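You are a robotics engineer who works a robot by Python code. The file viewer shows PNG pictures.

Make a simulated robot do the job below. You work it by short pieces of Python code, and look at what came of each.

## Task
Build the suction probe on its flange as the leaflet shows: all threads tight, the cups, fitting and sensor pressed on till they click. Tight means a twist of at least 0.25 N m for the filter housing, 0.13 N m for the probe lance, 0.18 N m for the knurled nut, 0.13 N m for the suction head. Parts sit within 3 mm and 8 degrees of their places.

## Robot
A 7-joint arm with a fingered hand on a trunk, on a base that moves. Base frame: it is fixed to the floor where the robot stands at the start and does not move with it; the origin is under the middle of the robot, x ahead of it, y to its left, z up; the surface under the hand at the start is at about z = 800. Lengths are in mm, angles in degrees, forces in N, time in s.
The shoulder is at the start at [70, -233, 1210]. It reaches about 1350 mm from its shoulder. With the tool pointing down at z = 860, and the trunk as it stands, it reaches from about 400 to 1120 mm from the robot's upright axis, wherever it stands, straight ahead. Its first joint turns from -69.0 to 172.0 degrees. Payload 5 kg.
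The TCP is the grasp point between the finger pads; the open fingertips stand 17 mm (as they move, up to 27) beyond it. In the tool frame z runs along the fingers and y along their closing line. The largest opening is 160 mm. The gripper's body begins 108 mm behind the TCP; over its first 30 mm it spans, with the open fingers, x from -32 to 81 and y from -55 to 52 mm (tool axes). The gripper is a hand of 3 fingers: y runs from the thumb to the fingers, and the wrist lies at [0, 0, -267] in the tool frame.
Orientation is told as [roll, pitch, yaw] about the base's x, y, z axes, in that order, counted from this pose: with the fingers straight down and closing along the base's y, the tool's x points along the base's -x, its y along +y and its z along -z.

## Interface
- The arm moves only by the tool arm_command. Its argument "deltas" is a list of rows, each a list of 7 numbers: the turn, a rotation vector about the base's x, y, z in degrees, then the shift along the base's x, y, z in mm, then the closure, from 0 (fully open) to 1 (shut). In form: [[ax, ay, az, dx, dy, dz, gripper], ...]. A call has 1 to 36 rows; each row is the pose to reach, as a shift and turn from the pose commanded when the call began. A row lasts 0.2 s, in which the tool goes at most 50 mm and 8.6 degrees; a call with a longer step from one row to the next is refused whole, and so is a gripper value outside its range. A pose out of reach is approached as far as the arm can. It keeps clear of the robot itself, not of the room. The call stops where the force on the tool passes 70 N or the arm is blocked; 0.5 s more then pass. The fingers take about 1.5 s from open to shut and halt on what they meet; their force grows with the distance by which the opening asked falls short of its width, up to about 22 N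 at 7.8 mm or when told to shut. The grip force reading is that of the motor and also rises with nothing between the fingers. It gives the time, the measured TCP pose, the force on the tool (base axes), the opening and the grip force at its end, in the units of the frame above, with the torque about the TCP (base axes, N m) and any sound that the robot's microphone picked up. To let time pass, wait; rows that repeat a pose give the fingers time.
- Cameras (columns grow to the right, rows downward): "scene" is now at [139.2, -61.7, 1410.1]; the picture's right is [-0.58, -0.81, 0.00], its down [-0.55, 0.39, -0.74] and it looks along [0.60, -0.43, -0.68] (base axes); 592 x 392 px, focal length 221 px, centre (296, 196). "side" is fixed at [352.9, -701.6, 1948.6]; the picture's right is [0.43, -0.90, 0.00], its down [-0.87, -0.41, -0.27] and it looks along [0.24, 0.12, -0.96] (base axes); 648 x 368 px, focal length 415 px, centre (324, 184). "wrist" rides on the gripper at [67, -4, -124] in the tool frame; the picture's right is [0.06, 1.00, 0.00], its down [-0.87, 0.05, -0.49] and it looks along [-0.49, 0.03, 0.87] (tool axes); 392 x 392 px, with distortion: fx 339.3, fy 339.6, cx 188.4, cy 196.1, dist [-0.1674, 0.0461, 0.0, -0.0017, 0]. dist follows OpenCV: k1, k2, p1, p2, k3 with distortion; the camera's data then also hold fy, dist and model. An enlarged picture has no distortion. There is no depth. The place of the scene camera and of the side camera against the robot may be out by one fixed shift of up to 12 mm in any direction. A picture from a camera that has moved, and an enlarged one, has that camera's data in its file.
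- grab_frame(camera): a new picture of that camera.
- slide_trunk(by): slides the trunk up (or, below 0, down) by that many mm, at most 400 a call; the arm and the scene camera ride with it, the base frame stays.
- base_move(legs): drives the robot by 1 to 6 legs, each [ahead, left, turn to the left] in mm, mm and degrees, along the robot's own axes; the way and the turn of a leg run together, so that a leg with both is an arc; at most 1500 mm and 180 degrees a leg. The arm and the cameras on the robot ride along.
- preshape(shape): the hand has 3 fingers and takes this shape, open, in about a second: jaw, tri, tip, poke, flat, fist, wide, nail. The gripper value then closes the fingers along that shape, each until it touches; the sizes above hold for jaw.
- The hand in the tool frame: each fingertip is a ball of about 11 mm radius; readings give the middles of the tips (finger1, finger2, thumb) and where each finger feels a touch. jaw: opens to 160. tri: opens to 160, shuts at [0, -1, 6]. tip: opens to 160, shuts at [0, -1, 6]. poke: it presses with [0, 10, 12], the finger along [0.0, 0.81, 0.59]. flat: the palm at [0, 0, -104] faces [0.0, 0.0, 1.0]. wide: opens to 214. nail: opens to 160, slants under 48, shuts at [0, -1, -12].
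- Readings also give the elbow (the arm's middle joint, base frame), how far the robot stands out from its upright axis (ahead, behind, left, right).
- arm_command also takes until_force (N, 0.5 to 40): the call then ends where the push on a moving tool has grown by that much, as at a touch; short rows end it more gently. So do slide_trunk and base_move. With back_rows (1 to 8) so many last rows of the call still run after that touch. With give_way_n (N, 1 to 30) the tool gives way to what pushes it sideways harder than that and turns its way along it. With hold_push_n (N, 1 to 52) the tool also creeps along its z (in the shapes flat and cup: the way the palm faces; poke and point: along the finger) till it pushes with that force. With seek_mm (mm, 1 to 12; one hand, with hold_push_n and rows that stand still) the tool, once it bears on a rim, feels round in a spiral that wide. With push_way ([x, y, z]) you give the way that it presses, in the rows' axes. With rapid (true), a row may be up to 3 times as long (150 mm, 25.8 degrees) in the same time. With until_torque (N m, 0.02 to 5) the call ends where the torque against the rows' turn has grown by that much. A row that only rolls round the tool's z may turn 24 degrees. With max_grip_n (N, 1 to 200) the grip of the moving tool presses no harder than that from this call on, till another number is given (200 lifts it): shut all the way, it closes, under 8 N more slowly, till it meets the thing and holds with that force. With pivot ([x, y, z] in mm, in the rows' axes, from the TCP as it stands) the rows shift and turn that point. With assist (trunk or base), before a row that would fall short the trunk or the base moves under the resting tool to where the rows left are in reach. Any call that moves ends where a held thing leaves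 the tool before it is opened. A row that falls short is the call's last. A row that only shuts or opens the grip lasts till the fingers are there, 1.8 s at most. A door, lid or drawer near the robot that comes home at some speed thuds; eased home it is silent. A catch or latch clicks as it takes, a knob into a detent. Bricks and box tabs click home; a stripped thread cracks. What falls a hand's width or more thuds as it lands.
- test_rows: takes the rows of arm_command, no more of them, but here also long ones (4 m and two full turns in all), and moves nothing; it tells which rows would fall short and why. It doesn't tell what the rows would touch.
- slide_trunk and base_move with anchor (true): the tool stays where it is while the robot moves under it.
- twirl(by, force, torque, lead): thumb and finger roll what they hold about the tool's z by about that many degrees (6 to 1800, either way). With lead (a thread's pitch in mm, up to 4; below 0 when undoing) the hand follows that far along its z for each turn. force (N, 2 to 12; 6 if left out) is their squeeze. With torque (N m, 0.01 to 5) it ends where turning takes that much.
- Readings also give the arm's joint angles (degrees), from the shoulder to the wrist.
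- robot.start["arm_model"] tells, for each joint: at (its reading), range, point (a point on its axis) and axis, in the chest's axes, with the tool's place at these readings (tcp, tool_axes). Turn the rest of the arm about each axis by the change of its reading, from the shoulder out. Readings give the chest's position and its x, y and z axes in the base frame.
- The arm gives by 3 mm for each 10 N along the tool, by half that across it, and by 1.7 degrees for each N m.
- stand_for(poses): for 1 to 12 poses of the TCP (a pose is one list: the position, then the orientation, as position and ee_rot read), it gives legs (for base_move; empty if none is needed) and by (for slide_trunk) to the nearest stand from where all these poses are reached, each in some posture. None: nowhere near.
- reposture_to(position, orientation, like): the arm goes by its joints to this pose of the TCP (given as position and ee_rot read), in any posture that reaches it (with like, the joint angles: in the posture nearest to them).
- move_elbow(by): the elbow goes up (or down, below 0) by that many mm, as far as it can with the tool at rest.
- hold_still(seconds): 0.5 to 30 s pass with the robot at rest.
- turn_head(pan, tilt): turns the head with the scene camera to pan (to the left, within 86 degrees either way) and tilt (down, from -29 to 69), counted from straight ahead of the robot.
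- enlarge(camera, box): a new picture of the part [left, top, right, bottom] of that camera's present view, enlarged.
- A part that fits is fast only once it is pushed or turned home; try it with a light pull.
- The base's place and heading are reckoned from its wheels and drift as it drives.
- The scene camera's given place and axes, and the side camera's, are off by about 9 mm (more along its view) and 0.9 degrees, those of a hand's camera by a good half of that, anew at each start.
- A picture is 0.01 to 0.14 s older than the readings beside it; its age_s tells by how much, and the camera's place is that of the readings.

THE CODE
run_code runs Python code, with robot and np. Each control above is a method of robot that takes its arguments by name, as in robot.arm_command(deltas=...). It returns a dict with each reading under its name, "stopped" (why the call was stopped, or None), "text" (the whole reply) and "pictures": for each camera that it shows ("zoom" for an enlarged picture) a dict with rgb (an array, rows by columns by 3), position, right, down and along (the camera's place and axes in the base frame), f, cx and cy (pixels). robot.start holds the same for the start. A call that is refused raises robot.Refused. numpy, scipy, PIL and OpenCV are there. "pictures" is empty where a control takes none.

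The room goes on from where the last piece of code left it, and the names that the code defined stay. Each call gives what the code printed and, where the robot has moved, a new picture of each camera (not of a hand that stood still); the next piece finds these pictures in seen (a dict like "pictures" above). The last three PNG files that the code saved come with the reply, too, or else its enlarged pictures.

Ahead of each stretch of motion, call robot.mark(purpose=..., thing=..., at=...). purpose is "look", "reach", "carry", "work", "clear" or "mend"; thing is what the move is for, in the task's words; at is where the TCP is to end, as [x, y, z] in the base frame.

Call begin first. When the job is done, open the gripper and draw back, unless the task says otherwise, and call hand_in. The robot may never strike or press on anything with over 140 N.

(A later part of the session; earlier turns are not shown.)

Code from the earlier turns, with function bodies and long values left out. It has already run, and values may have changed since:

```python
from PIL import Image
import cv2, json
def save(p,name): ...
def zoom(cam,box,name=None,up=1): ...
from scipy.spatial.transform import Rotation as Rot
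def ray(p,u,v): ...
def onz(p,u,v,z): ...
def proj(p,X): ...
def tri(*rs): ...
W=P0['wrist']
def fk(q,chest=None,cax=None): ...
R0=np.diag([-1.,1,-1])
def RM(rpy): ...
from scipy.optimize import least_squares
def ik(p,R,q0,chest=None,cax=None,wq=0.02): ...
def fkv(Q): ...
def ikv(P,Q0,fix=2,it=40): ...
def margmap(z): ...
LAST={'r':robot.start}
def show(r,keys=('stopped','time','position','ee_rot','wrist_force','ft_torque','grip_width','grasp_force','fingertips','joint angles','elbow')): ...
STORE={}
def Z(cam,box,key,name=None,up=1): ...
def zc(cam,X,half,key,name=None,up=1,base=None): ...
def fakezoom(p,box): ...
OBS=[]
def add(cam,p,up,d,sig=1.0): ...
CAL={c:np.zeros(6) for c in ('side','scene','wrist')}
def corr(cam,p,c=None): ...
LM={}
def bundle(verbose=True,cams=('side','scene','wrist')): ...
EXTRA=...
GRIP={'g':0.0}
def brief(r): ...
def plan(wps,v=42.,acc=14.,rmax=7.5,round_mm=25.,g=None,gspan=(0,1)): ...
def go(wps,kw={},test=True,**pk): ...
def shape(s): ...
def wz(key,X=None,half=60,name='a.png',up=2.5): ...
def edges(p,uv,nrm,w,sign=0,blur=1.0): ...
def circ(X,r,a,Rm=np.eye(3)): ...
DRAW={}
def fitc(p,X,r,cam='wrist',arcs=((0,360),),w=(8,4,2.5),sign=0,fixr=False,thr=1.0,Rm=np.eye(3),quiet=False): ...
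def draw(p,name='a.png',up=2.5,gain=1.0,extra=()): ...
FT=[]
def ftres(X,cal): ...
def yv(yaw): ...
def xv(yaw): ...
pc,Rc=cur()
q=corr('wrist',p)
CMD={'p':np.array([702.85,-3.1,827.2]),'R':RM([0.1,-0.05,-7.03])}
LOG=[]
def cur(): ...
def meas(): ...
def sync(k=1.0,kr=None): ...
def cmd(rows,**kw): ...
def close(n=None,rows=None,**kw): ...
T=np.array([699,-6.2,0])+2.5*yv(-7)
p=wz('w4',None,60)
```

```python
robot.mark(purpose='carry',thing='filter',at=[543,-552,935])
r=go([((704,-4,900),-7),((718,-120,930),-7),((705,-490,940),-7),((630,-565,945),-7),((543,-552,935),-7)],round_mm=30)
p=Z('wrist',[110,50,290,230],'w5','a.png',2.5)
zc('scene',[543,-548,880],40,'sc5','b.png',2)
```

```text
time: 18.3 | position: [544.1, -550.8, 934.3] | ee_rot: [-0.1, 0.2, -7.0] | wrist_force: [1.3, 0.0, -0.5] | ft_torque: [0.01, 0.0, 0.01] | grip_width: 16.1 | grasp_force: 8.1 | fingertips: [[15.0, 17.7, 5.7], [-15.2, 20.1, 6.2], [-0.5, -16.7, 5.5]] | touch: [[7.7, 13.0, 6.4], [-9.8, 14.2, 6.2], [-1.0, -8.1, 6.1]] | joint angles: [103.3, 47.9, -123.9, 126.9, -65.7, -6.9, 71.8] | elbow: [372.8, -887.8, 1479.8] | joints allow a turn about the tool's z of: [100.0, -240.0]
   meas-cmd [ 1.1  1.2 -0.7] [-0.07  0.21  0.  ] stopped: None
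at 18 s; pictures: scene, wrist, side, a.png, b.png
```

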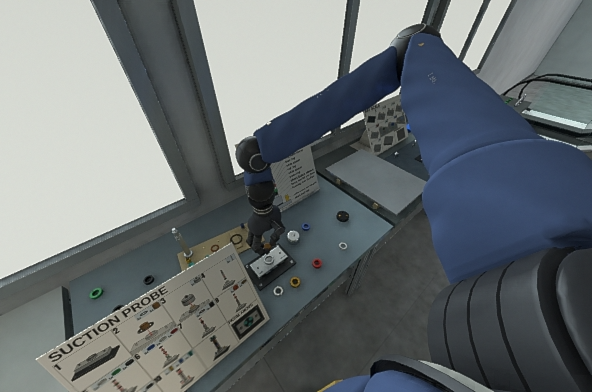

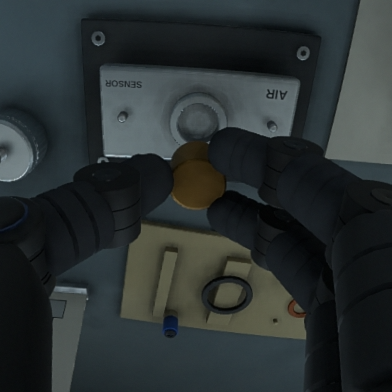

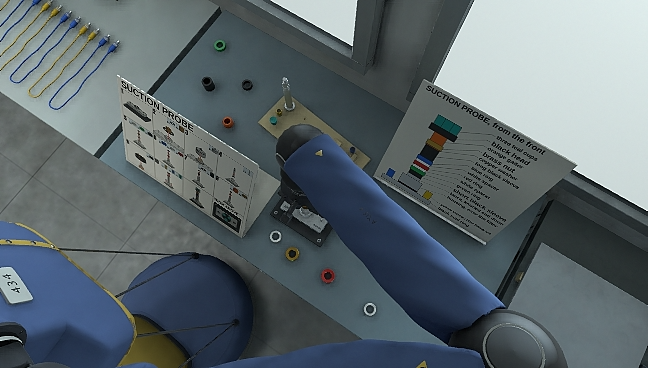

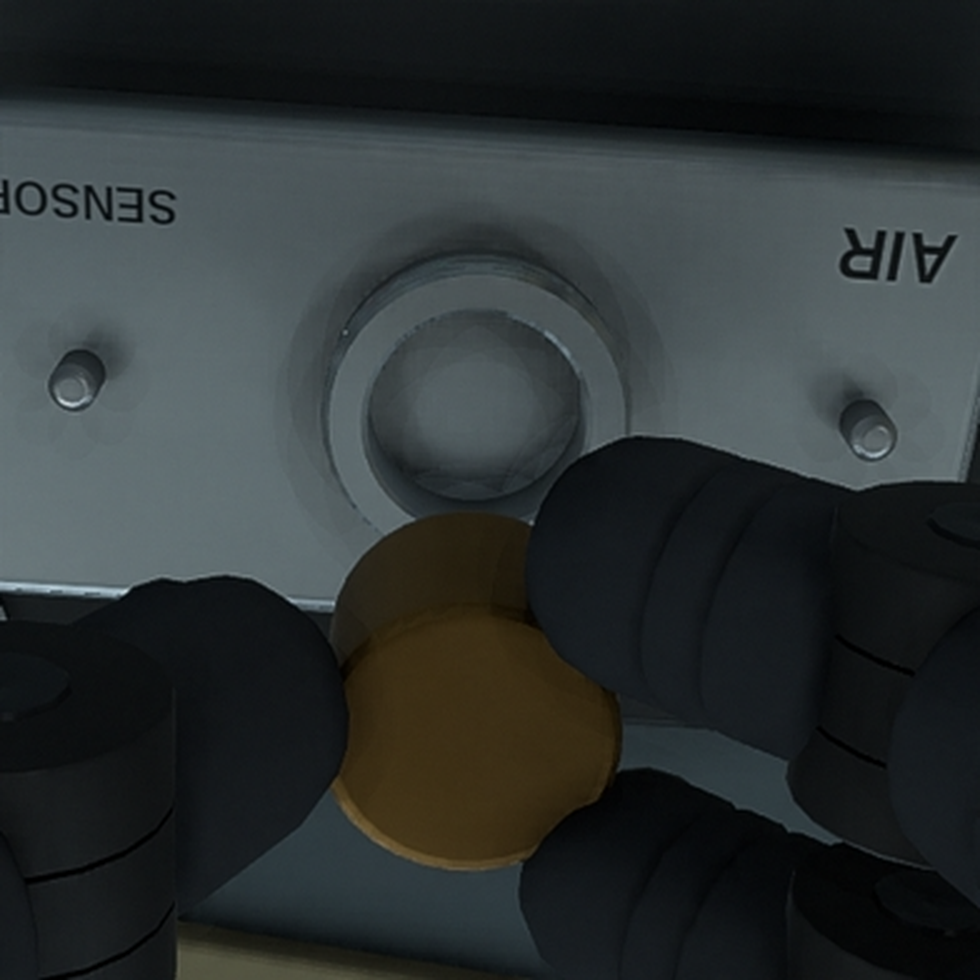

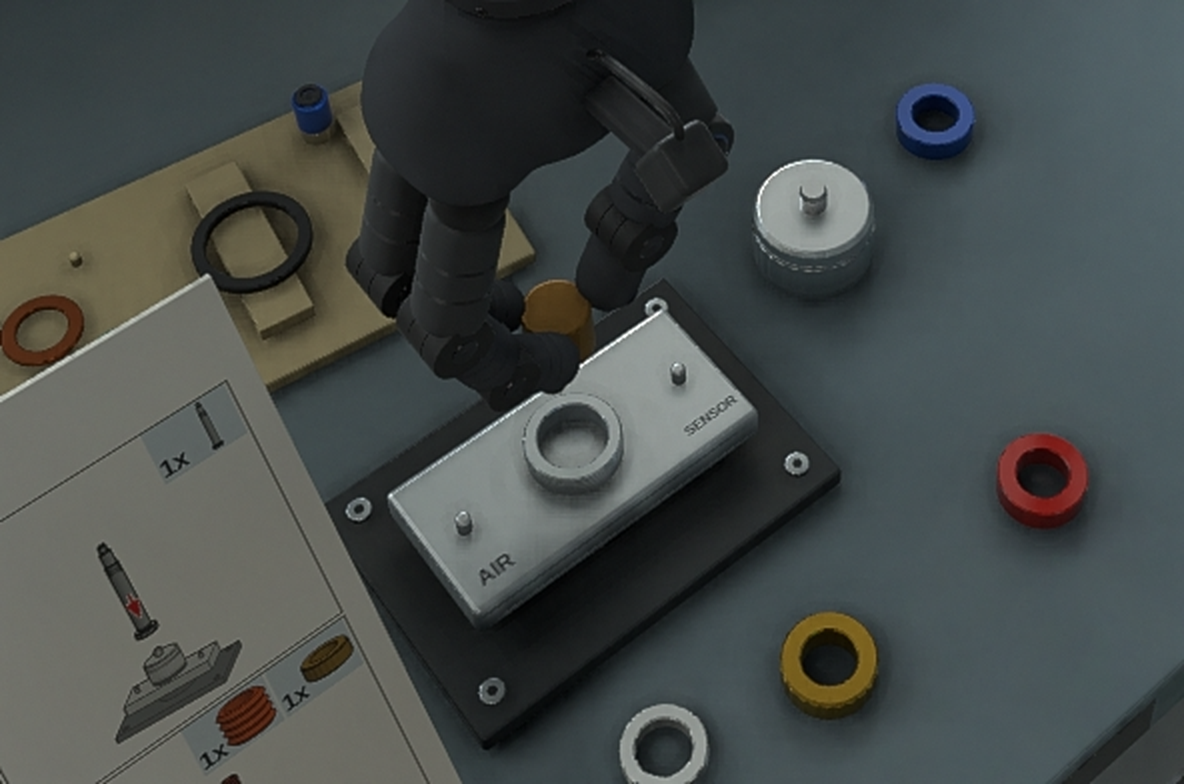

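```python
As=[];Ts=[]
for p,st in [(W,robot.start)]+[(STORE[k],STORE[k]['_state']) for k in('w1_left','w2','w3','w4','w5')]:
    R=RM(st['ee_rot']);As.append(R.T@np.array([p['right'],p['down'],p['along']]).T);Ts.append(R.T@(np.array(p['position'])-st['position']))
U,_,Vt=np.linalg.svd(np.mean(As,0));TCA=U@Vt;TCP_=np.array([67.,-4,-124]);print(np.round(TCA,4),np.mean(Ts,0),np.std(Ts,0))
def repose(p,pos,R):
    q=dict(p);q['position']=pos+R@TCP_;q['right'],q['down'],q['along']=(R@TCA).T;return q
def inhand(p): return repose(p,np.zeros(3),R0)
NST={'n':0}
def Z(cam,box,key,name=None,up=1):
    p=zoom(cam,box,name,up)
    if cam=='wrist':
        p['raw']=(p['position'],p['right'],p['down'],p['along']);p=repose(p,*cur());p['st']=round(LAST['r']['time'],1);p['pose']=cur()
    STORE[key]=p;p['_state']=LAST['r'];return p
def wz(key,X=None,half=60,name='a.png',up=2.5):
    if X is None: X=cur()[0]
    u,v=proj(corr('wrist',repose(W,*cur())),X)[0];u=np.clip(u,half,392-half);v=np.clip(v,half,392-half)
    return Z('wrist',[float(u-half),float(v-half),float(u+half),float(v+half)],key,name,up)
for p,t in ((W,0),(STORE['w1_left'],5),(STORE['w1_tray'],5),(STORE['w2'],9),(STORE['w2g'],9),(STORE['w2f'],9),(STORE['w3'],11)): p['st']=t
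DIAM=[]   # (picture, name, key, z assumed, diameter found, sigma)
def obs(p,n,uv,sig=1.0,cam='wrist'): OBS.append((cam,p,n,uv[0],uv[1],sig))
def dia(p,n,key,z,r,sig=.08): DIAM.append((p,n,key,2*r/(corr('wrist',p)['position'][2]-z),sig))
ST={};DV={}
def bundle(show=None):
    cams=('side','scene','wrist');names=sorted({o[2] for o in OBS});sts=sorted({o[1]['st'] for o in OBS if o[0]=='wrist'});dk=sorted({d[2] for d in DIAM})
    X0=[LM[n] if n in LM else tri(*[ray(corr(o[0],o[1]),o[3],o[4]) for o in OBS if o[2]==n])[0] for n in names]
    x0=np.r_[np.concatenate([CAL[c] for c in cams]),np.ravel(X0),np.ravel([ST.get(s,np.zeros(6)) for s in sts]),[DV.get(k,20.) for k in dk]]
    n1=18+3*len(names);n2=n1+6*len(sts);groups={}
    for o in OBS: groups.setdefault((o[0],id(o[1])),[]).append(o)
    def f(x):
        cal={c:x[6*i:6*i+6] for i,c in enumerate(cams)};X=dict(zip(names,x[18:n1].reshape(-1,3)));so=dict(zip(sts,x[n1:n2].reshape(-1,6)));D=dict(zip(dk,x[n2:]));r=[];cz={}
        for (cam,_),os_ in groups.items():
            p=os_[0][1];q=corr(cam,p,cal[cam]+(so[p['st']] if cam=='wrist' else 0));cz[id(p)]=q['position'][2]
            r+=list(((proj(q,[X[o[2]] for o in os_])-np.array([[o[3],o[4]] for o in os_]))/np.array([o[5] for o in os_])[:,None]).ravel())
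        for p,n,key,k,sig in DIAM: r.append((k*(cz[id(p)]-X[n][2])-D[key])/sig)
        for c in cams: r+=list(cal[c]/((0.55 if c=='wrist' else 2)*np.array([5,5,9,.55,.55,.55])))
        for s in sts: r+=list(so[s]/(np.array([.7,.7,.7,.14,.14,.14])*(3 if s==0 else 1)))
        for e in EXTRA: r+=list(np.atleast_1d(e(X,cal)))
        return np.array(r)
    s=least_squares(f,x0,loss='soft_l1',f_scale=2.5,max_nfev=15)
    for i,c in enumerate(cams): CAL[c]=s.x[6*i:6*i+6]
    sd=np.sqrt(np.diag(np.linalg.pinv(s.jac.T@s.jac)))
    for i,n in enumerate(names):
        LM[n]=s.x[18+3*i:21+3*i]
        if show is None or n in show: print('%-8s'%n,LM[n],'+-',np.round(sd[18+3*i:21+3*i],1))
    ST.update(zip(sts,s.x[n1:n2].reshape(-1,6)));DV.update(zip(dk,s.x[n2:]))
    for i,c in enumerate(cams): print(c,CAL[c],'+-',sd[6*i:6*i+6])
    for k in sts[-6:]: print('station',k,ST[k])
    print({k:round(v,2) for k,v in DV.items()},'rms',np.sqrt(np.mean(s.fun**2)),'max',np.abs(s.fun).max())
dia(STORE['w1_left'],'filt','filt',824,24.73/2,.2);dia(STORE['w2'],'filt','filt',822,25.07/2);dia(STORE['w3'],'filt','filt',822,25.33/2)
dia(STORE['w1_left'],'green','green',815,34.62/2,.2);dia(STORE['w2g'],'green','green',810,34.87/2)
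FT.append((STORE['w3f'],[np.array(STORE['w3f']['_state']['position'])+RM(STORE['w3f']['_state']['ee_rot'])@np.array(t) for t in STORE['w3f']['_state']['fingertips']],np.array([[856,425],[810,670],[209,520]])/3,2.5))
# fingertips in the hand's own frame
FT[:]=[(inhand(p),[R0@np.array(t) for t in p['_state']['fingertips']],uv,sig) for p,T,uv,sig in FT]
pa=Z('wrist',[80,20,210,150],'w5a');pb=Z('wrist',[190,20,320,150],'w5b');pc_=Z('wrist',[140,240,290,390],'w5c');pd=Z('wrist',[150,75,246,171],'w5d')
def mosaic(ps,name,up=1.5,gain=1.5):
    ims=[cv2.resize(np.clip(p['rgb']*float(gain),0,255).astype(np.uint8),None,fx=up,fy=up,interpolation=cv2.INTER_CUBIC) for p in ps]
    Image.fromarray(np.concatenate(ims,1)).save(name)
mosaic([pa,pb],'a.png',2);mosaic([pc_,pd],'b.png',2)
```

```text
[[ 0.06 -0.87 -0.49]
 [ 1.    0.05  0.03]
 [-0.   -0.49  0.87]] [  66.82   -4.08 -124.07] [0.38 1.14 0.61]
at 18 s; pictures: a.png, b.png
```

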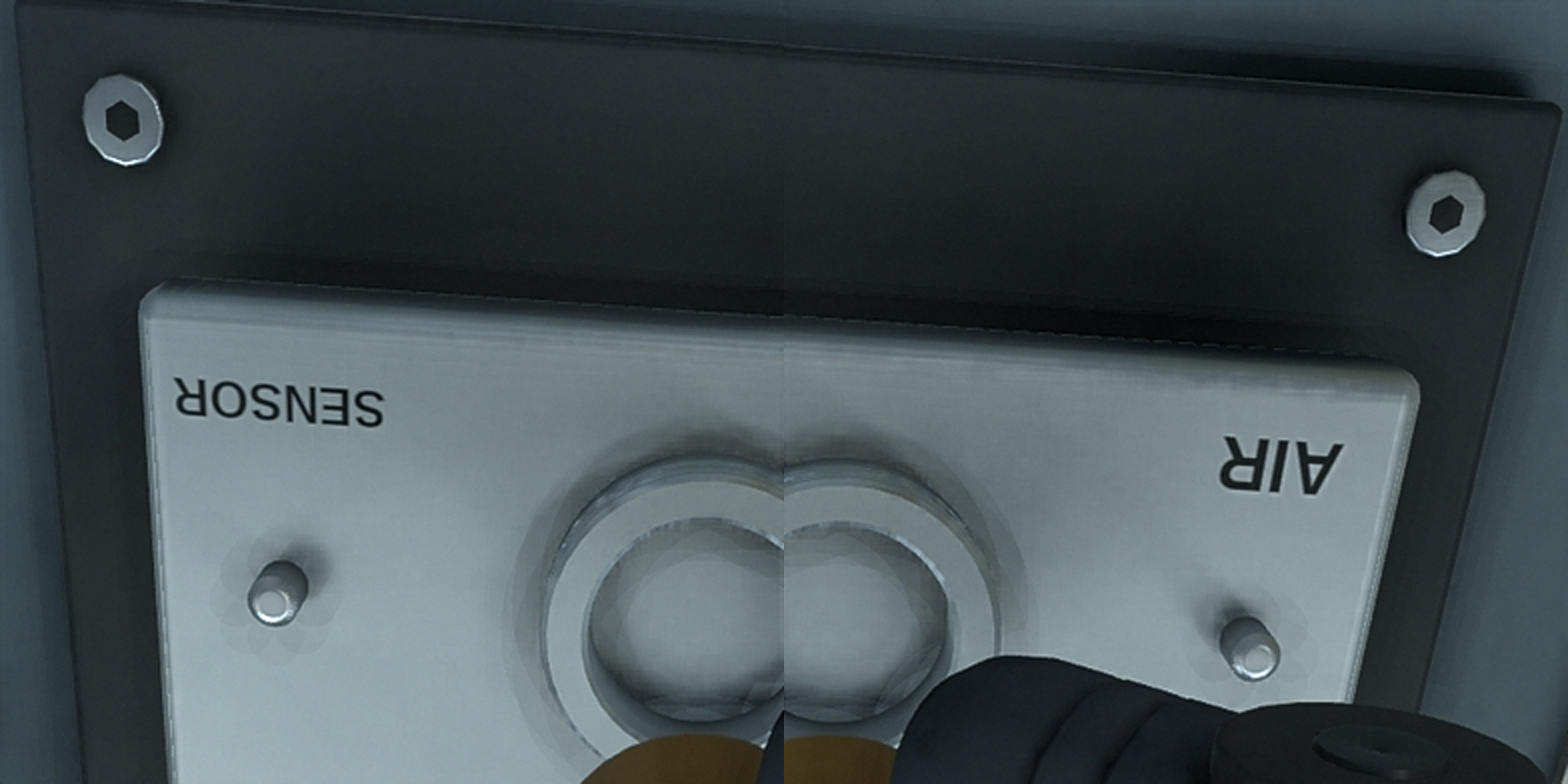

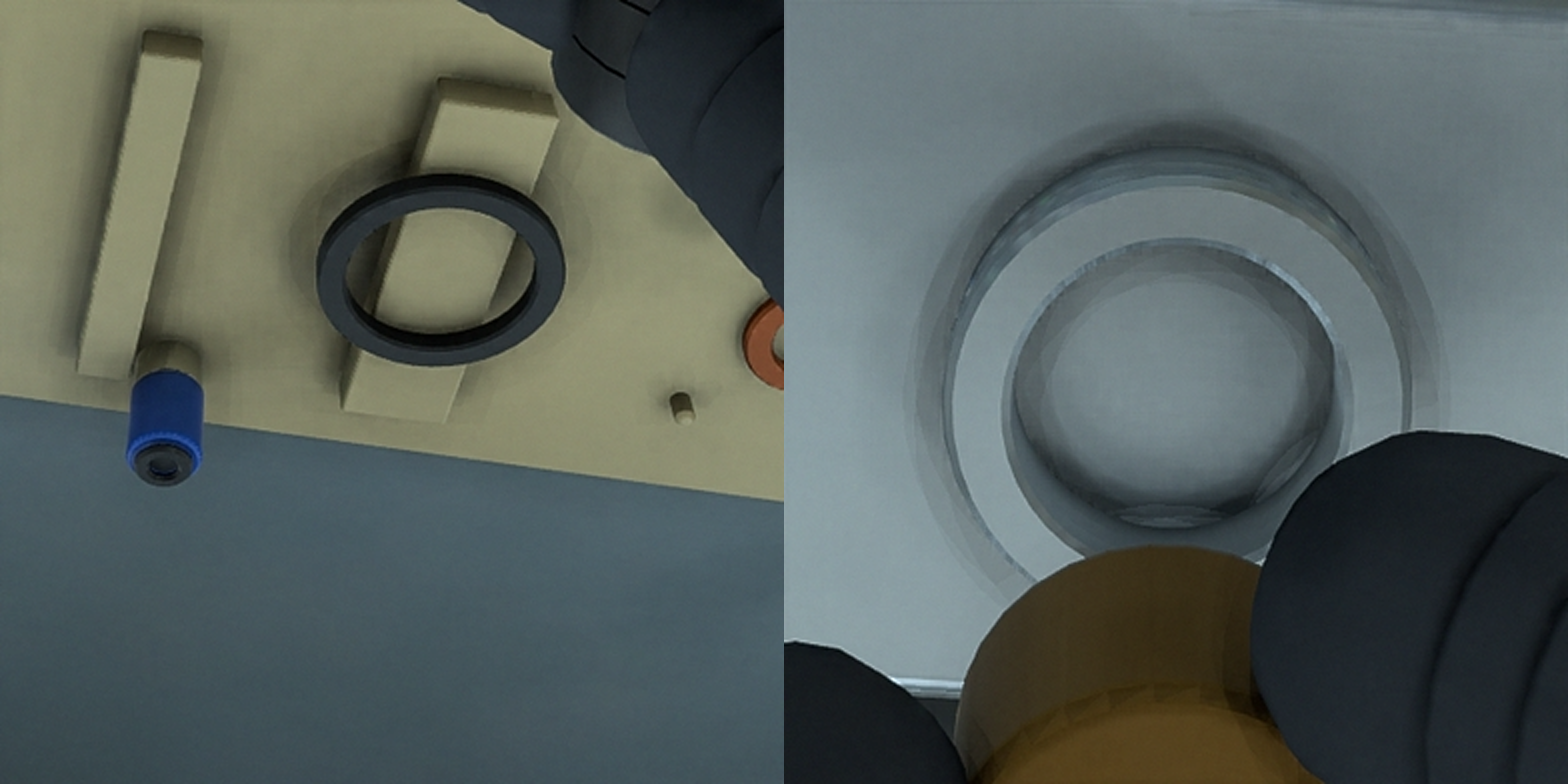

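```python
add('wrist',pa,2,dict(s4=(123,120),sens=(273,606)));add('wrist',pb,2,dict(s2=(662,213),air=(469,659)));add('wrist',pc_,2,dict(bluefit=(163,463),pin2=(685,417)),1.5)
q=corr('wrist',pc_);X,r_,uv=fitc(pc_,onz(q,220,135,824),23,arcs=((-100,100),),w=(4,2));obs(pc_,'seal',uv,1.5);dia(pc_,'seal','sealO',824,r_)
X,r_,uv=fitc(pc_,X,18.3,arcs=((100,260),),w=(3,2));draw(pc_,'c.png',2,1.5)
q=corr('wrist',pd);X,r_,uv=fitc(pd,onz(q,196.5,204,851),14.5,arcs=((-100,-30),(60,110),(200,260)),w=(3,2));
X,r_,uv=fitc(pd,X,18.5,arcs=((200,310),(100,160)),w=(4,2));obs(pd,'boss',uv);dia(pd,'boss','bossTop',851,r_)
draw(pd,'a.png',2.5,1.5)
ph=inhand(STORE['w5']);q=corr('wrist',ph)
Xh,r_,uv=fitc(ph,onz(q,476/2.5,735/2.5,-2),12.3,arcs=((-70,15),(70,100)),w=(4,2));draw(ph,'b.png',2.5,1.5)
ph=inhand(STORE['w4']);q=corr('wrist',ph)
fitc(ph,onz(q,545/2.5,450/2.5,-2),12.3,arcs=((-70,15),(70,100)),w=(4,2));DRAW.clear()
bundle()
```

```text
circle [ 719.92 -523.93  824.  ] d=47.71 n 54 med res 0.55
circle [ 715.62 -523.65  824.  ] d=31.58 n 43 med res 0.35
circle [ 542.02 -545.3   851.  ] d=28.19 n 58 med res 0.09
circle [ 542.05 -545.29  851.  ] d=35.97 n 57 med res 0.11
circle [-1.23  4.29 -2.  ] d=24.60 n 39 med res 0.13
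circle [-1.48  3.69 -2.  ] d=24.58 n 39 med res 0.19
air      [ 549.24 -498.25  843.92] +- [1.2 1.  1.9]
blue     [ 565.34 -785.36  810.56] +- [1.7 1.8 1.8]
bluefit  [ 764.79 -585.27  833.5 ] +- [1.8 1.3 2.2]
boss     [ 543.03 -547.17  849.18] +- [1.3 1.  2.4]
cup1     [ 744.3  -336.47  832.06] +- [1.3 1.  1.9]
cup2     [ 729.35 -394.49  832.07] +- [1.3 1.  1.9]
cup3     [ 714.51 -452.94  832.07] +- [1.4 1.1 1.9]
filt     [701.14  -6.43 818.88] +- [1.1 0.7 1.9]
gaiter   [ 684.54 -212.1   819.72] +- [1.2 1.  2.7]
green    [903.95 -56.03 810.97] +- [1.6 1.1 1.7]
head     [ 480.09 -950.12  815.23] +- [2.1 2.7 3.2]
housing  [ 559.47 -698.45  831.16] +- [1.6 1.6 2.4]
lance    [ 812.   -352.92  971.83] +- [1.3 1.  1.9]
leafBTL  [ 868.74 -689.91 1138.4 ] +- [5.1 2.6 6.4]
leafBTR  [  824.72 -1047.53  1138.86] +- [5.5 4.6 7.8]
leafTL   [ 597.96  -19.92 1064.16] +- [3.9 3.7 6.2]
leafTR   [ 550.36 -435.8  1061.81] +- [2.7 1.7 4.2]
long     [766.04 -98.   838.62] +- [1.5 1.3 3.4]
nut      [ 423.65 -564.43  809.75] +- [1.5 1.4 2.7]
pin1     [ 797.46 -412.05  812.5 ] +- [1.5 1.1 2.2]
pin2     [ 782.45 -470.61  812.3 ] +- [1.5 1.1 2.1]
red      [ 413.67 -677.88  810.67] +- [1.6 1.6 1.8]
s1       [ 599.06 -481.34  810.97] +- [1.3 1.1 1.9]
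s2       [ 505.71 -470.83  810.86] +- [1.2 1.1 1.9]
s3       [ 581.82 -625.15  811.04] +- [1.5 1.4 1.9]
s4       [ 488.43 -612.74  810.91] +- [1.3 1.3 1.9]
seal     [ 728.37 -525.8   821.19] +- [1.6 1.1 2.4]
sens     [ 537.63 -596.72  843.92] +- [1.3 1.2 2. ]
short    [ 820.54 -201.32  812.85] +- [1.5 1.1 2.4]
stud     [ 559.89 -698.14  841.35] +- [1.6 1.6 2.3]
washer   [ 762.25 -441.31  810.46] +- [1.4 1.  2.1]
white1   [ 445.71 -500.45  805.88] +- [1.4 1.2 2.4]
white2   [ 385.55 -816.27  805.88] +- [1.8 2.1 2.4]
yellow   [ 776.71 -337.89  834.93] +- [1.3 1.  2.1]
side [-2.17 -0.01 -7.    0.13 -0.38 -0.84] +- [5.32 4.43 3.82 0.22 0.27 0.14]
scene [-0.42  0.21 27.8  -0.56  0.78  0.58] +- [3.1  4.64 3.04 0.3  0.2  0.14]
wrist [ 0.73 -1.16  1.52 -0.47 -0.32 -0.2 ] +- [0.58 0.61 1.3  0.2  0.18 0.15]
station 0 [-0.14 -0.01 -0.07  0.07 -0.58 -0.06]
station 5 [ 0.16 -0.11 -0.54  0.34 -0.01  0.02]
station 9 [-0.04 -0.33  0.92 -0.05 -0.06 -0.01]
station 11 [ 0.26 -0.82  0.77  0.01  0.02  0.  ]
station 18.3 [-1.13 -0.83  0.57 -0.1  -0.05 -0.05]
{'bossTop': np.float64(29.68), 'filt': np.float64(25.07), 'green': np.float64(33.53), 'sealO': np.float64(29.68)} rms 14.038527074180315 max 223.15198473495514
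at 18 s; pictures: c.png, a.png, b.png
```

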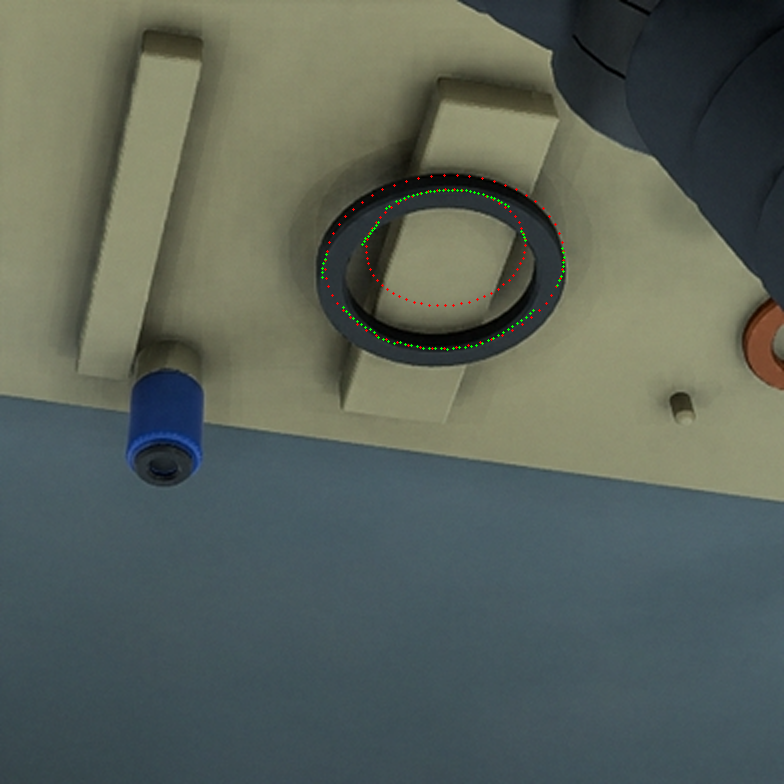

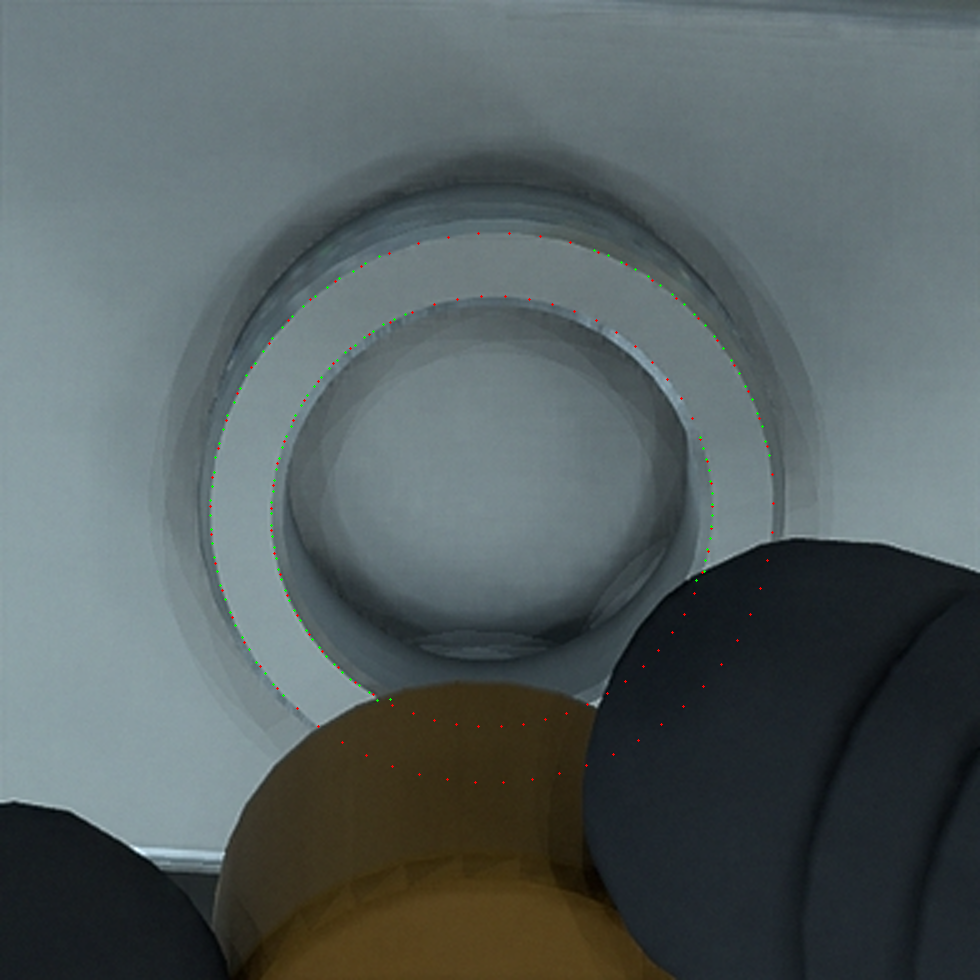

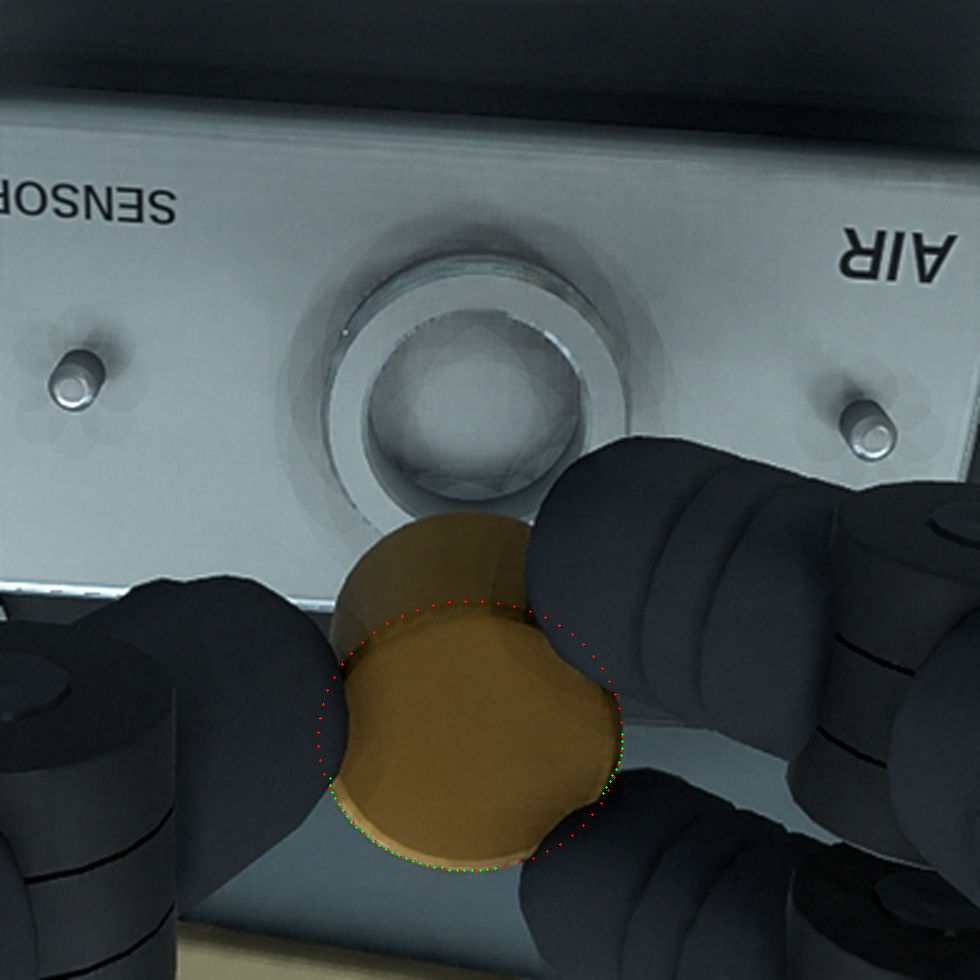

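```python
OBS[:]=[o for o in OBS if not(o[1] is pc_ and o[2]=='seal')];DIAM[:]=[d for d in DIAM if d[2]!='sealO']
q=corr('wrist',pc_);X,r_,uv=fitc(pc_,onz(q,220.5,139,824),24.3,arcs=((-90,90),),w=(4,2),sign=1);obs(pc_,'seal',uv,1.5);dia(pc_,'seal','sealO',824,r_)
X,r_,uv=fitc(pc_,X,19,arcs=((100,260),),w=(3,2),sign=-1);draw(pc_,'c.png',2,1.5)
def initD():
    for p,n,key,k,sig in DIAM: DV[key]=k*(corr('wrist',p)['position'][2]-LM[n][2])
import inspect
_ls=least_squares
def least_squares(f,x0,**kw):
    if kw.get('loss')=='soft_l1':
        s=_ls(f,x0,method='lm',max_nfev=4000);kw['x_scale']='jac';return _ls(f,s.x,**kw)
    return _ls(f,x0,**kw)
initD();bundle()
```

```text
circle [ 725.17 -525.28  824.  ] d=49.86 n 59 med res 0.02
circle [ 724.38 -525.27  824.  ] d=38.05 n 43 med res 0.06
air      [ 549.25 -495.71  844.04] +- [1.1 0.9 1.9]
blue     [ 564.62 -782.17  810.77] +- [1.6 1.6 1.7]
bluefit  [ 763.6  -582.87  833.54] +- [1.7 1.1 2.1]
boss     [ 543.38 -545.11  848.06] +- [1.2 0.9 2.3]
cup1     [ 743.63 -334.8   832.42] +- [1.2 0.9 1.8]
cup2     [ 728.65 -392.72  832.43] +- [1.2 0.9 1.8]
cup3     [ 713.8  -451.04  832.43] +- [1.3 1.  1.8]
filt     [699.86  -6.01 822.87] +- [1.  0.7 1.8]
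gaiter   [ 683.85 -210.68  821.18] +- [1.2 1.  2.7]
green    [903.16 -55.08 810.8 ] +- [1.5 1.1 1.6]
head     [ 479.57 -946.41  815.08] +- [1.9 2.5 3.1]
housing  [ 559.05 -695.67  831.04] +- [1.5 1.4 2.3]
lance    [ 811.63 -351.77  971.68] +- [1.2 1.  1.9]
leafBTL  [ 868.54 -688.36 1136.42] +- [5.  2.5 6.4]
leafBTR  [  823.73 -1044.58  1136.79] +- [5.4 4.5 7.7]
leafTL   [ 598.78  -19.25 1064.54] +- [3.8 3.6 6.1]
leafTR   [ 551.22 -434.18 1060.96] +- [2.7 1.6 4.2]
long     [765.19 -96.95 840.31] +- [1.4 1.3 3.3]
nut      [ 423.66 -561.81  810.24] +- [1.4 1.2 2.6]
pin1     [ 796.59 -410.17  812.53] +- [1.4 1.  2.1]
pin2     [ 781.59 -468.44  812.34] +- [1.4 1.  1.9]
red      [ 413.6  -674.96  810.78] +- [1.4 1.4 1.6]
s1       [ 598.73 -479.09  811.2 ] +- [1.3 1.  1.8]
s2       [ 504.97 -467.87  811.17] +- [1.1 1.  1.8]
s3       [ 581.33 -622.51  811.23] +- [1.4 1.3 1.8]
s4       [ 487.58 -610.93  811.19] +- [1.2 1.2 1.8]
seal     [ 728.27 -523.75  820.03] +- [1.5 1.  2. ]
sens     [ 537.45 -594.94  844.04] +- [1.2 1.1 1.9]
short    [ 819.65 -199.94  813.59] +- [1.4 1.1 2.3]
stud     [ 559.51 -695.4   841.18] +- [1.5 1.4 2.3]
washer   [ 761.42 -439.34  810.53] +- [1.4 1.  2. ]
white1   [ 445.74 -498.    806.31] +- [1.3 1.1 2.3]
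white2   [ 385.39 -812.85  806.31] +- [1.7 2.  2.3]
yellow   [ 775.96 -336.26  835.26] +- [1.3 0.9 2. ]
side [ 0.32 -2.07 -3.8   0.05 -0.61 -0.74] +- [5.16 4.31 3.62 0.21 0.26 0.13]
scene [-3.06 -0.27 28.99 -0.71  0.84  0.59] +- [3.   4.44 2.91 0.29 0.2  0.13]
wrist [ 0.24  0.89  0.18  0.11 -0.09 -0.15] +- [0.56 0.52 1.3  0.16 0.17 0.15]
station 0 [-1.56  0.32 -0.68 -0.07 -0.53 -0.16]
station 5 [-0.04 -0.02 -0.07  0.02 -0.04  0.03]
station 9 [-0.26  0.39  0.01 -0.   -0.01 -0.04]
station 11 [ 0.4  -0.58  0.3   0.04  0.04  0.  ]
station 18.3 [ 0.07  0.11 -0.21 -0.01  0.04  0.  ]
{'bossTop': np.float64(36.41), 'filt': np.float64(24.91), 'green': np.float64(34.69), 'sealO': np.float64(51.23)} rms 0.3252575082272919 max 1.6106624287076388
at 18 s; pictures: c.png
```

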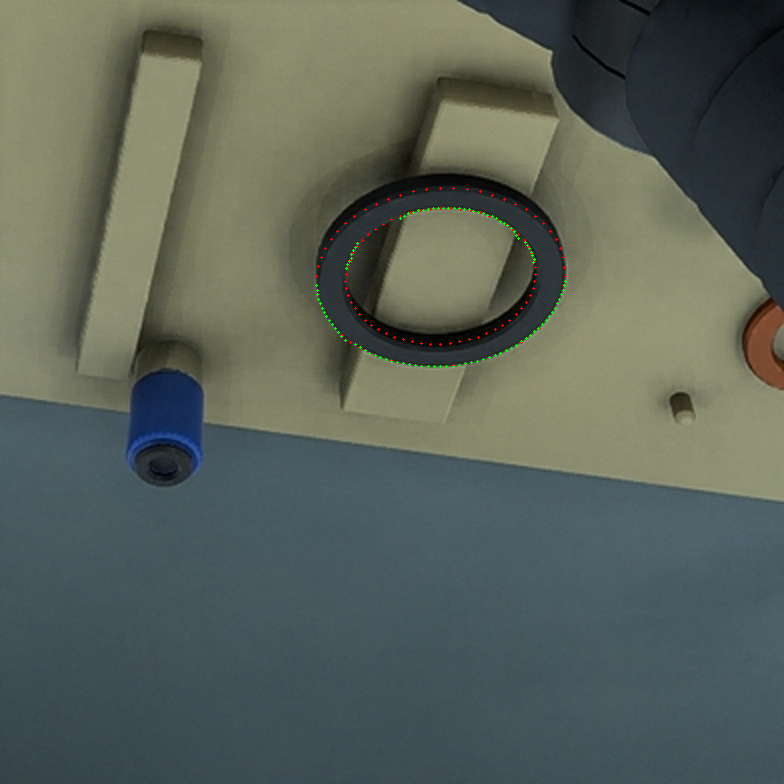

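```python
def fitd(p,X,d,arcs,cam='wrist',**kw):
    """circle of known diameter: finds its height too"""
    X,r,uv=fitc(p,X,d/2,cam=cam,arcs=arcs,quiet=True,**kw);o=corr(cam,p)['position']
    Xn=o+(X-o)*(d/2/r);print('circle d=%.2f (%.2f at z=%.1f) ->'%(d,2*r,X[2]),Xn);return Xn
ph=inhand(STORE['w5']);q=corr('wrist',ph)
Xt=fitd(ph,onz(q,476/2.5,735/2.5,-2),24.9,((-70,15),(70,100)),w=(4,2))
ph4=inhand(STORE['w4'])
for zz in (-20,-22,-24):
    fitc(ph4,[Xt[0],Xt[1]-.6,zz],12.45,arcs=((140,250),),w=(10,4,2),fixr=True,thr=.4)
DRAW.clear()
for zz in (-20,-22,-24):
    fitc(ph,[Xt[0],Xt[1],zz],12.45,arcs=((150,250),),w=(10,4,2),fixr=True)
DRAW.clear()
def Rz(y): return Rot.from_euler('z',y,degrees=True).as_matrix()
T=LM['boss']-Rz(-7)@np.array([Xt[0],Xt[1],0]);T[2]=848+23+11
robot.mark(purpose='carry',thing='filter',at=[T[0],T[1],863])
r=go([(T,-7)],v=25,acc=8)
p=wz('w6',LM['boss']+[0,0,15],65)
zc('scene',[543,-548,860],25,'sc6','b.png',2)
```

```text
circle d=24.90 (24.42 at z=-2.0) -> [ 0.37  4.16 -4.49]
circle [ -1.42   3.14 -20.  ] d=24.90 n 37 med res 0.10
circle [ -0.76   3.22 -22.  ] d=24.90 n 37 med res 0.22
circle [ -0.06   3.27 -24.  ] d=24.90 n 37 med res 0.22
circle [ -1.34   4.05 -20.  ] d=24.90 n 32 med res 0.19
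circle [ -0.62   4.09 -22.  ] d=24.90 n 32 med res 0.15
circle [  0.1    4.13 -24.  ] d=24.90 n 32 med res 0.15
time: 19.8 | position: [543.6, -547.3, 881.0] | ee_rot: [-0.1, 0.1, -7.0] | wrist_force: [0.1, 1.1, 0.2] | ft_torque: [-0.01, 0.0, -0.01] | grip_width: 16.1 | grasp_force: 7.5 | fingertips: [[15.0, 17.7, 5.7], [-15.2, 20.1, 6.2], [-0.5, -16.7, 5.5]] | touch: [[8.4, 13.7, 5.8], [-9.6, 13.6, 6.5], [-1.0, -8.0, 6.3]] | joint angles: [99.1, 46.4, -125.6, 124.6, -62.4, -10.8, 70.5] | elbow: [387.2, -881.7, 1446.3] | joints allow a turn about the tool's z of: [100.0, -240.0]
   meas-cmd [ 1.09  1.89 -1.  ] [-0.09  0.11  0.  ] stopped: None
at 20 s; pictures: scene, wrist, side, a.png, b.png
```

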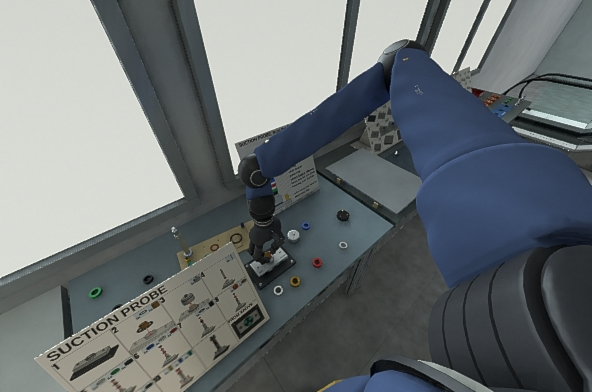

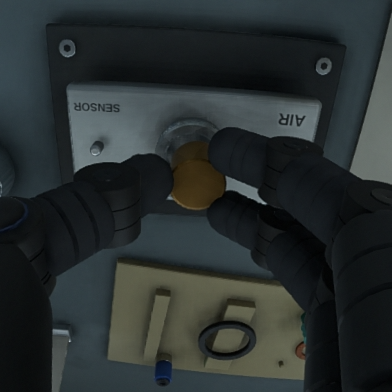

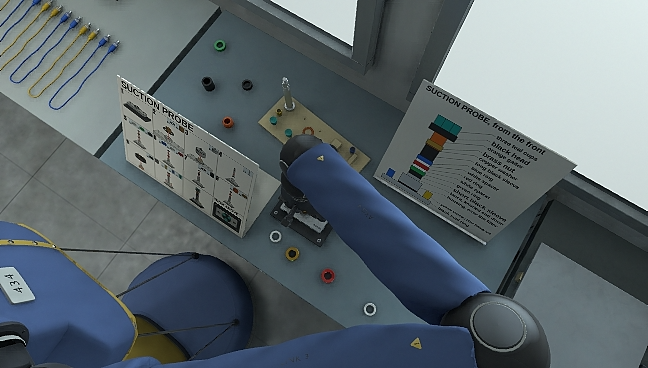

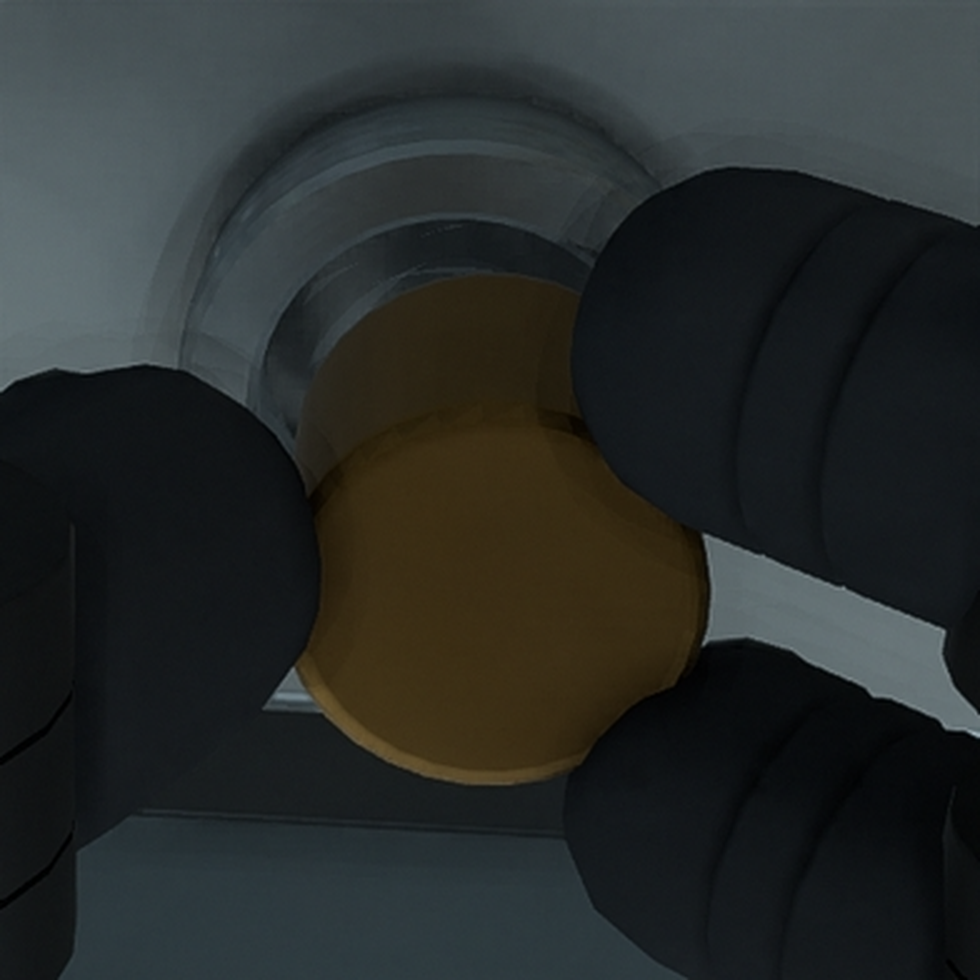

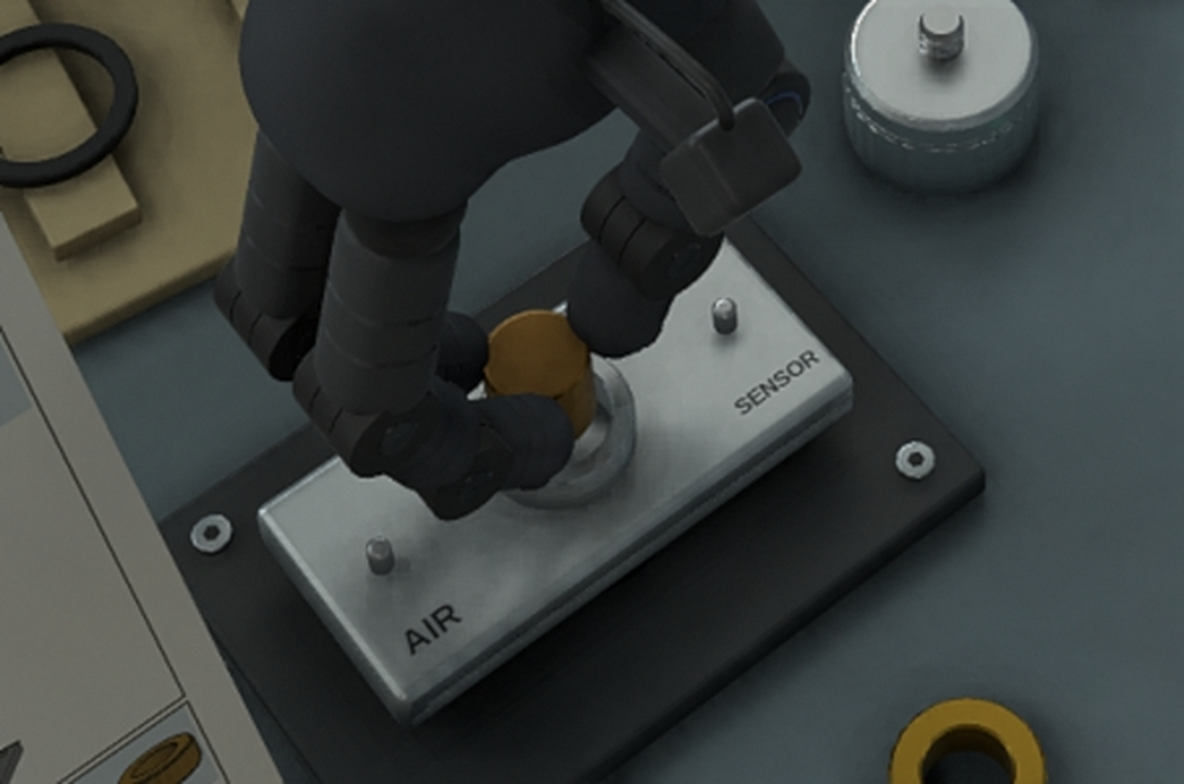

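```python
def screws(names=('s2','s4'),tag=''):
    ps=[]
    for n in names:
        u,v=proj(corr('wrist',repose(W,*cur())),LM[n])[0]
        if not(12<u<380 and 12<v<380): print(n,'out of view');continue
        p=wz(n+tag,LM[n],33,None)
        X,r_,uv=fitc(p,LM[n],5.3,w=(22,10,4),sign=-1,quiet=True);X,r_,uv=fitc(p,X,1.9,w=(7,3),sign=1)
        obs(p,n,uv,1.0);ps.append(p)
    return ps
def drawm(ps,name,up=1.5,gain=1.5):
    ims=[]
    for p in ps: draw(p,'_t.png',up,gain);ims.append(np.array(Image.open('_t.png')))
    import os;os.remove('_t.png');Image.fromarray(np.concatenate(ims,1)).save(name)
ps=screws(tag='6')
p=STORE['w6']
X,r_,uv=fitc(p,LM['boss'],18.2,arcs=((120,215),),w=(6,3),fixr=True,thr=.5)
X,r_,uv=fitc(p,X,14.27,arcs=((150,260),),w=(4,2),fixr=True,thr=.5);obs(p,'boss',uv,1.5)
pq=wz('w6s',LM['seal'],45,None);X,r_,uv=fitc(pq,LM['seal'],25.6,arcs=((-90,90),),w=(8,4,2),sign=1);obs(pq,'seal',uv,1.5);dia(pq,'seal','sealO',X[2],r_,.15)
drawm(ps+[pq],'b.png');draw(p,'a.png',2.5,1.8)
bundle(show=('boss','seal','s2','s4','filt','air','sens','housing'))
```

```text
circle [ 505.84 -469.67  811.17] d=3.99 n 120 med res 0.52
circle [ 488.37 -612.93  811.19] d=3.99 n 120 med res 0.50
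circle [ 543.74 -545.89  848.06] d=36.40 n 27 med res 0.70
circle [ 544.43 -546.35  848.06] d=28.54 n 37 med res 0.25
circle [ 729.09 -525.62  820.03] d=50.64 n 59 med res 0.21
air      [ 549.48 -496.48  843.97] +- [1.  0.8 1.8]
boss     [ 543.51 -545.77  848.69] +- [1.  0.7 2.1]
filt     [699.9   -6.06 822.71] +- [1.  0.7 1.8]
housing  [ 559.6  -696.66  831.01] +- [1.3 1.2 2.2]
s2       [ 505.18 -468.77  811.28] +- [0.9 0.8 1.6]
s4       [ 487.88 -611.99  811.35] +- [1.  0.9 1.6]
seal     [ 729.41 -524.38  818.97] +- [1.3 0.9 1.8]
sens     [ 537.82 -595.71  843.97] +- [1.  0.9 1.8]
side [ 0.53 -2.24 -5.32  0.05 -0.58 -0.81] +- [5.1  4.3  3.39 0.21 0.26 0.12]
scene [-2.44 -1.75 28.78 -0.75  0.81  0.52] +- [2.95 4.31 2.78 0.28 0.19 0.13]
wrist [ 0.17  0.97  0.21  0.15 -0.06 -0.2 ] +- [0.55 0.52 1.29 0.16 0.16 0.13]
station 0 [-1.56  0.32 -0.69 -0.07 -0.53 -0.16]
station 5 [-0.05  0.09 -0.09 -0.02 -0.04  0.02]
station 9 [-0.29  0.39 -0.   -0.01 -0.01 -0.04]
station 11 [ 0.37 -0.62  0.33  0.04  0.04  0.  ]
station 18.3 [-0.25  0.23  0.06 -0.05 -0.06 -0.04]
station 19.8 [ 0.42 -0.2  -0.25  0.09  0.12  0.05]
{'bossTop': np.float64(36.27), 'filt': np.float64(24.93), 'green': np.float64(34.72), 'sealO': np.float64(51.34)} rms 0.3867866120190846 max 2.5066226669405487
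at 20 s; pictures: b.png, a.png
```

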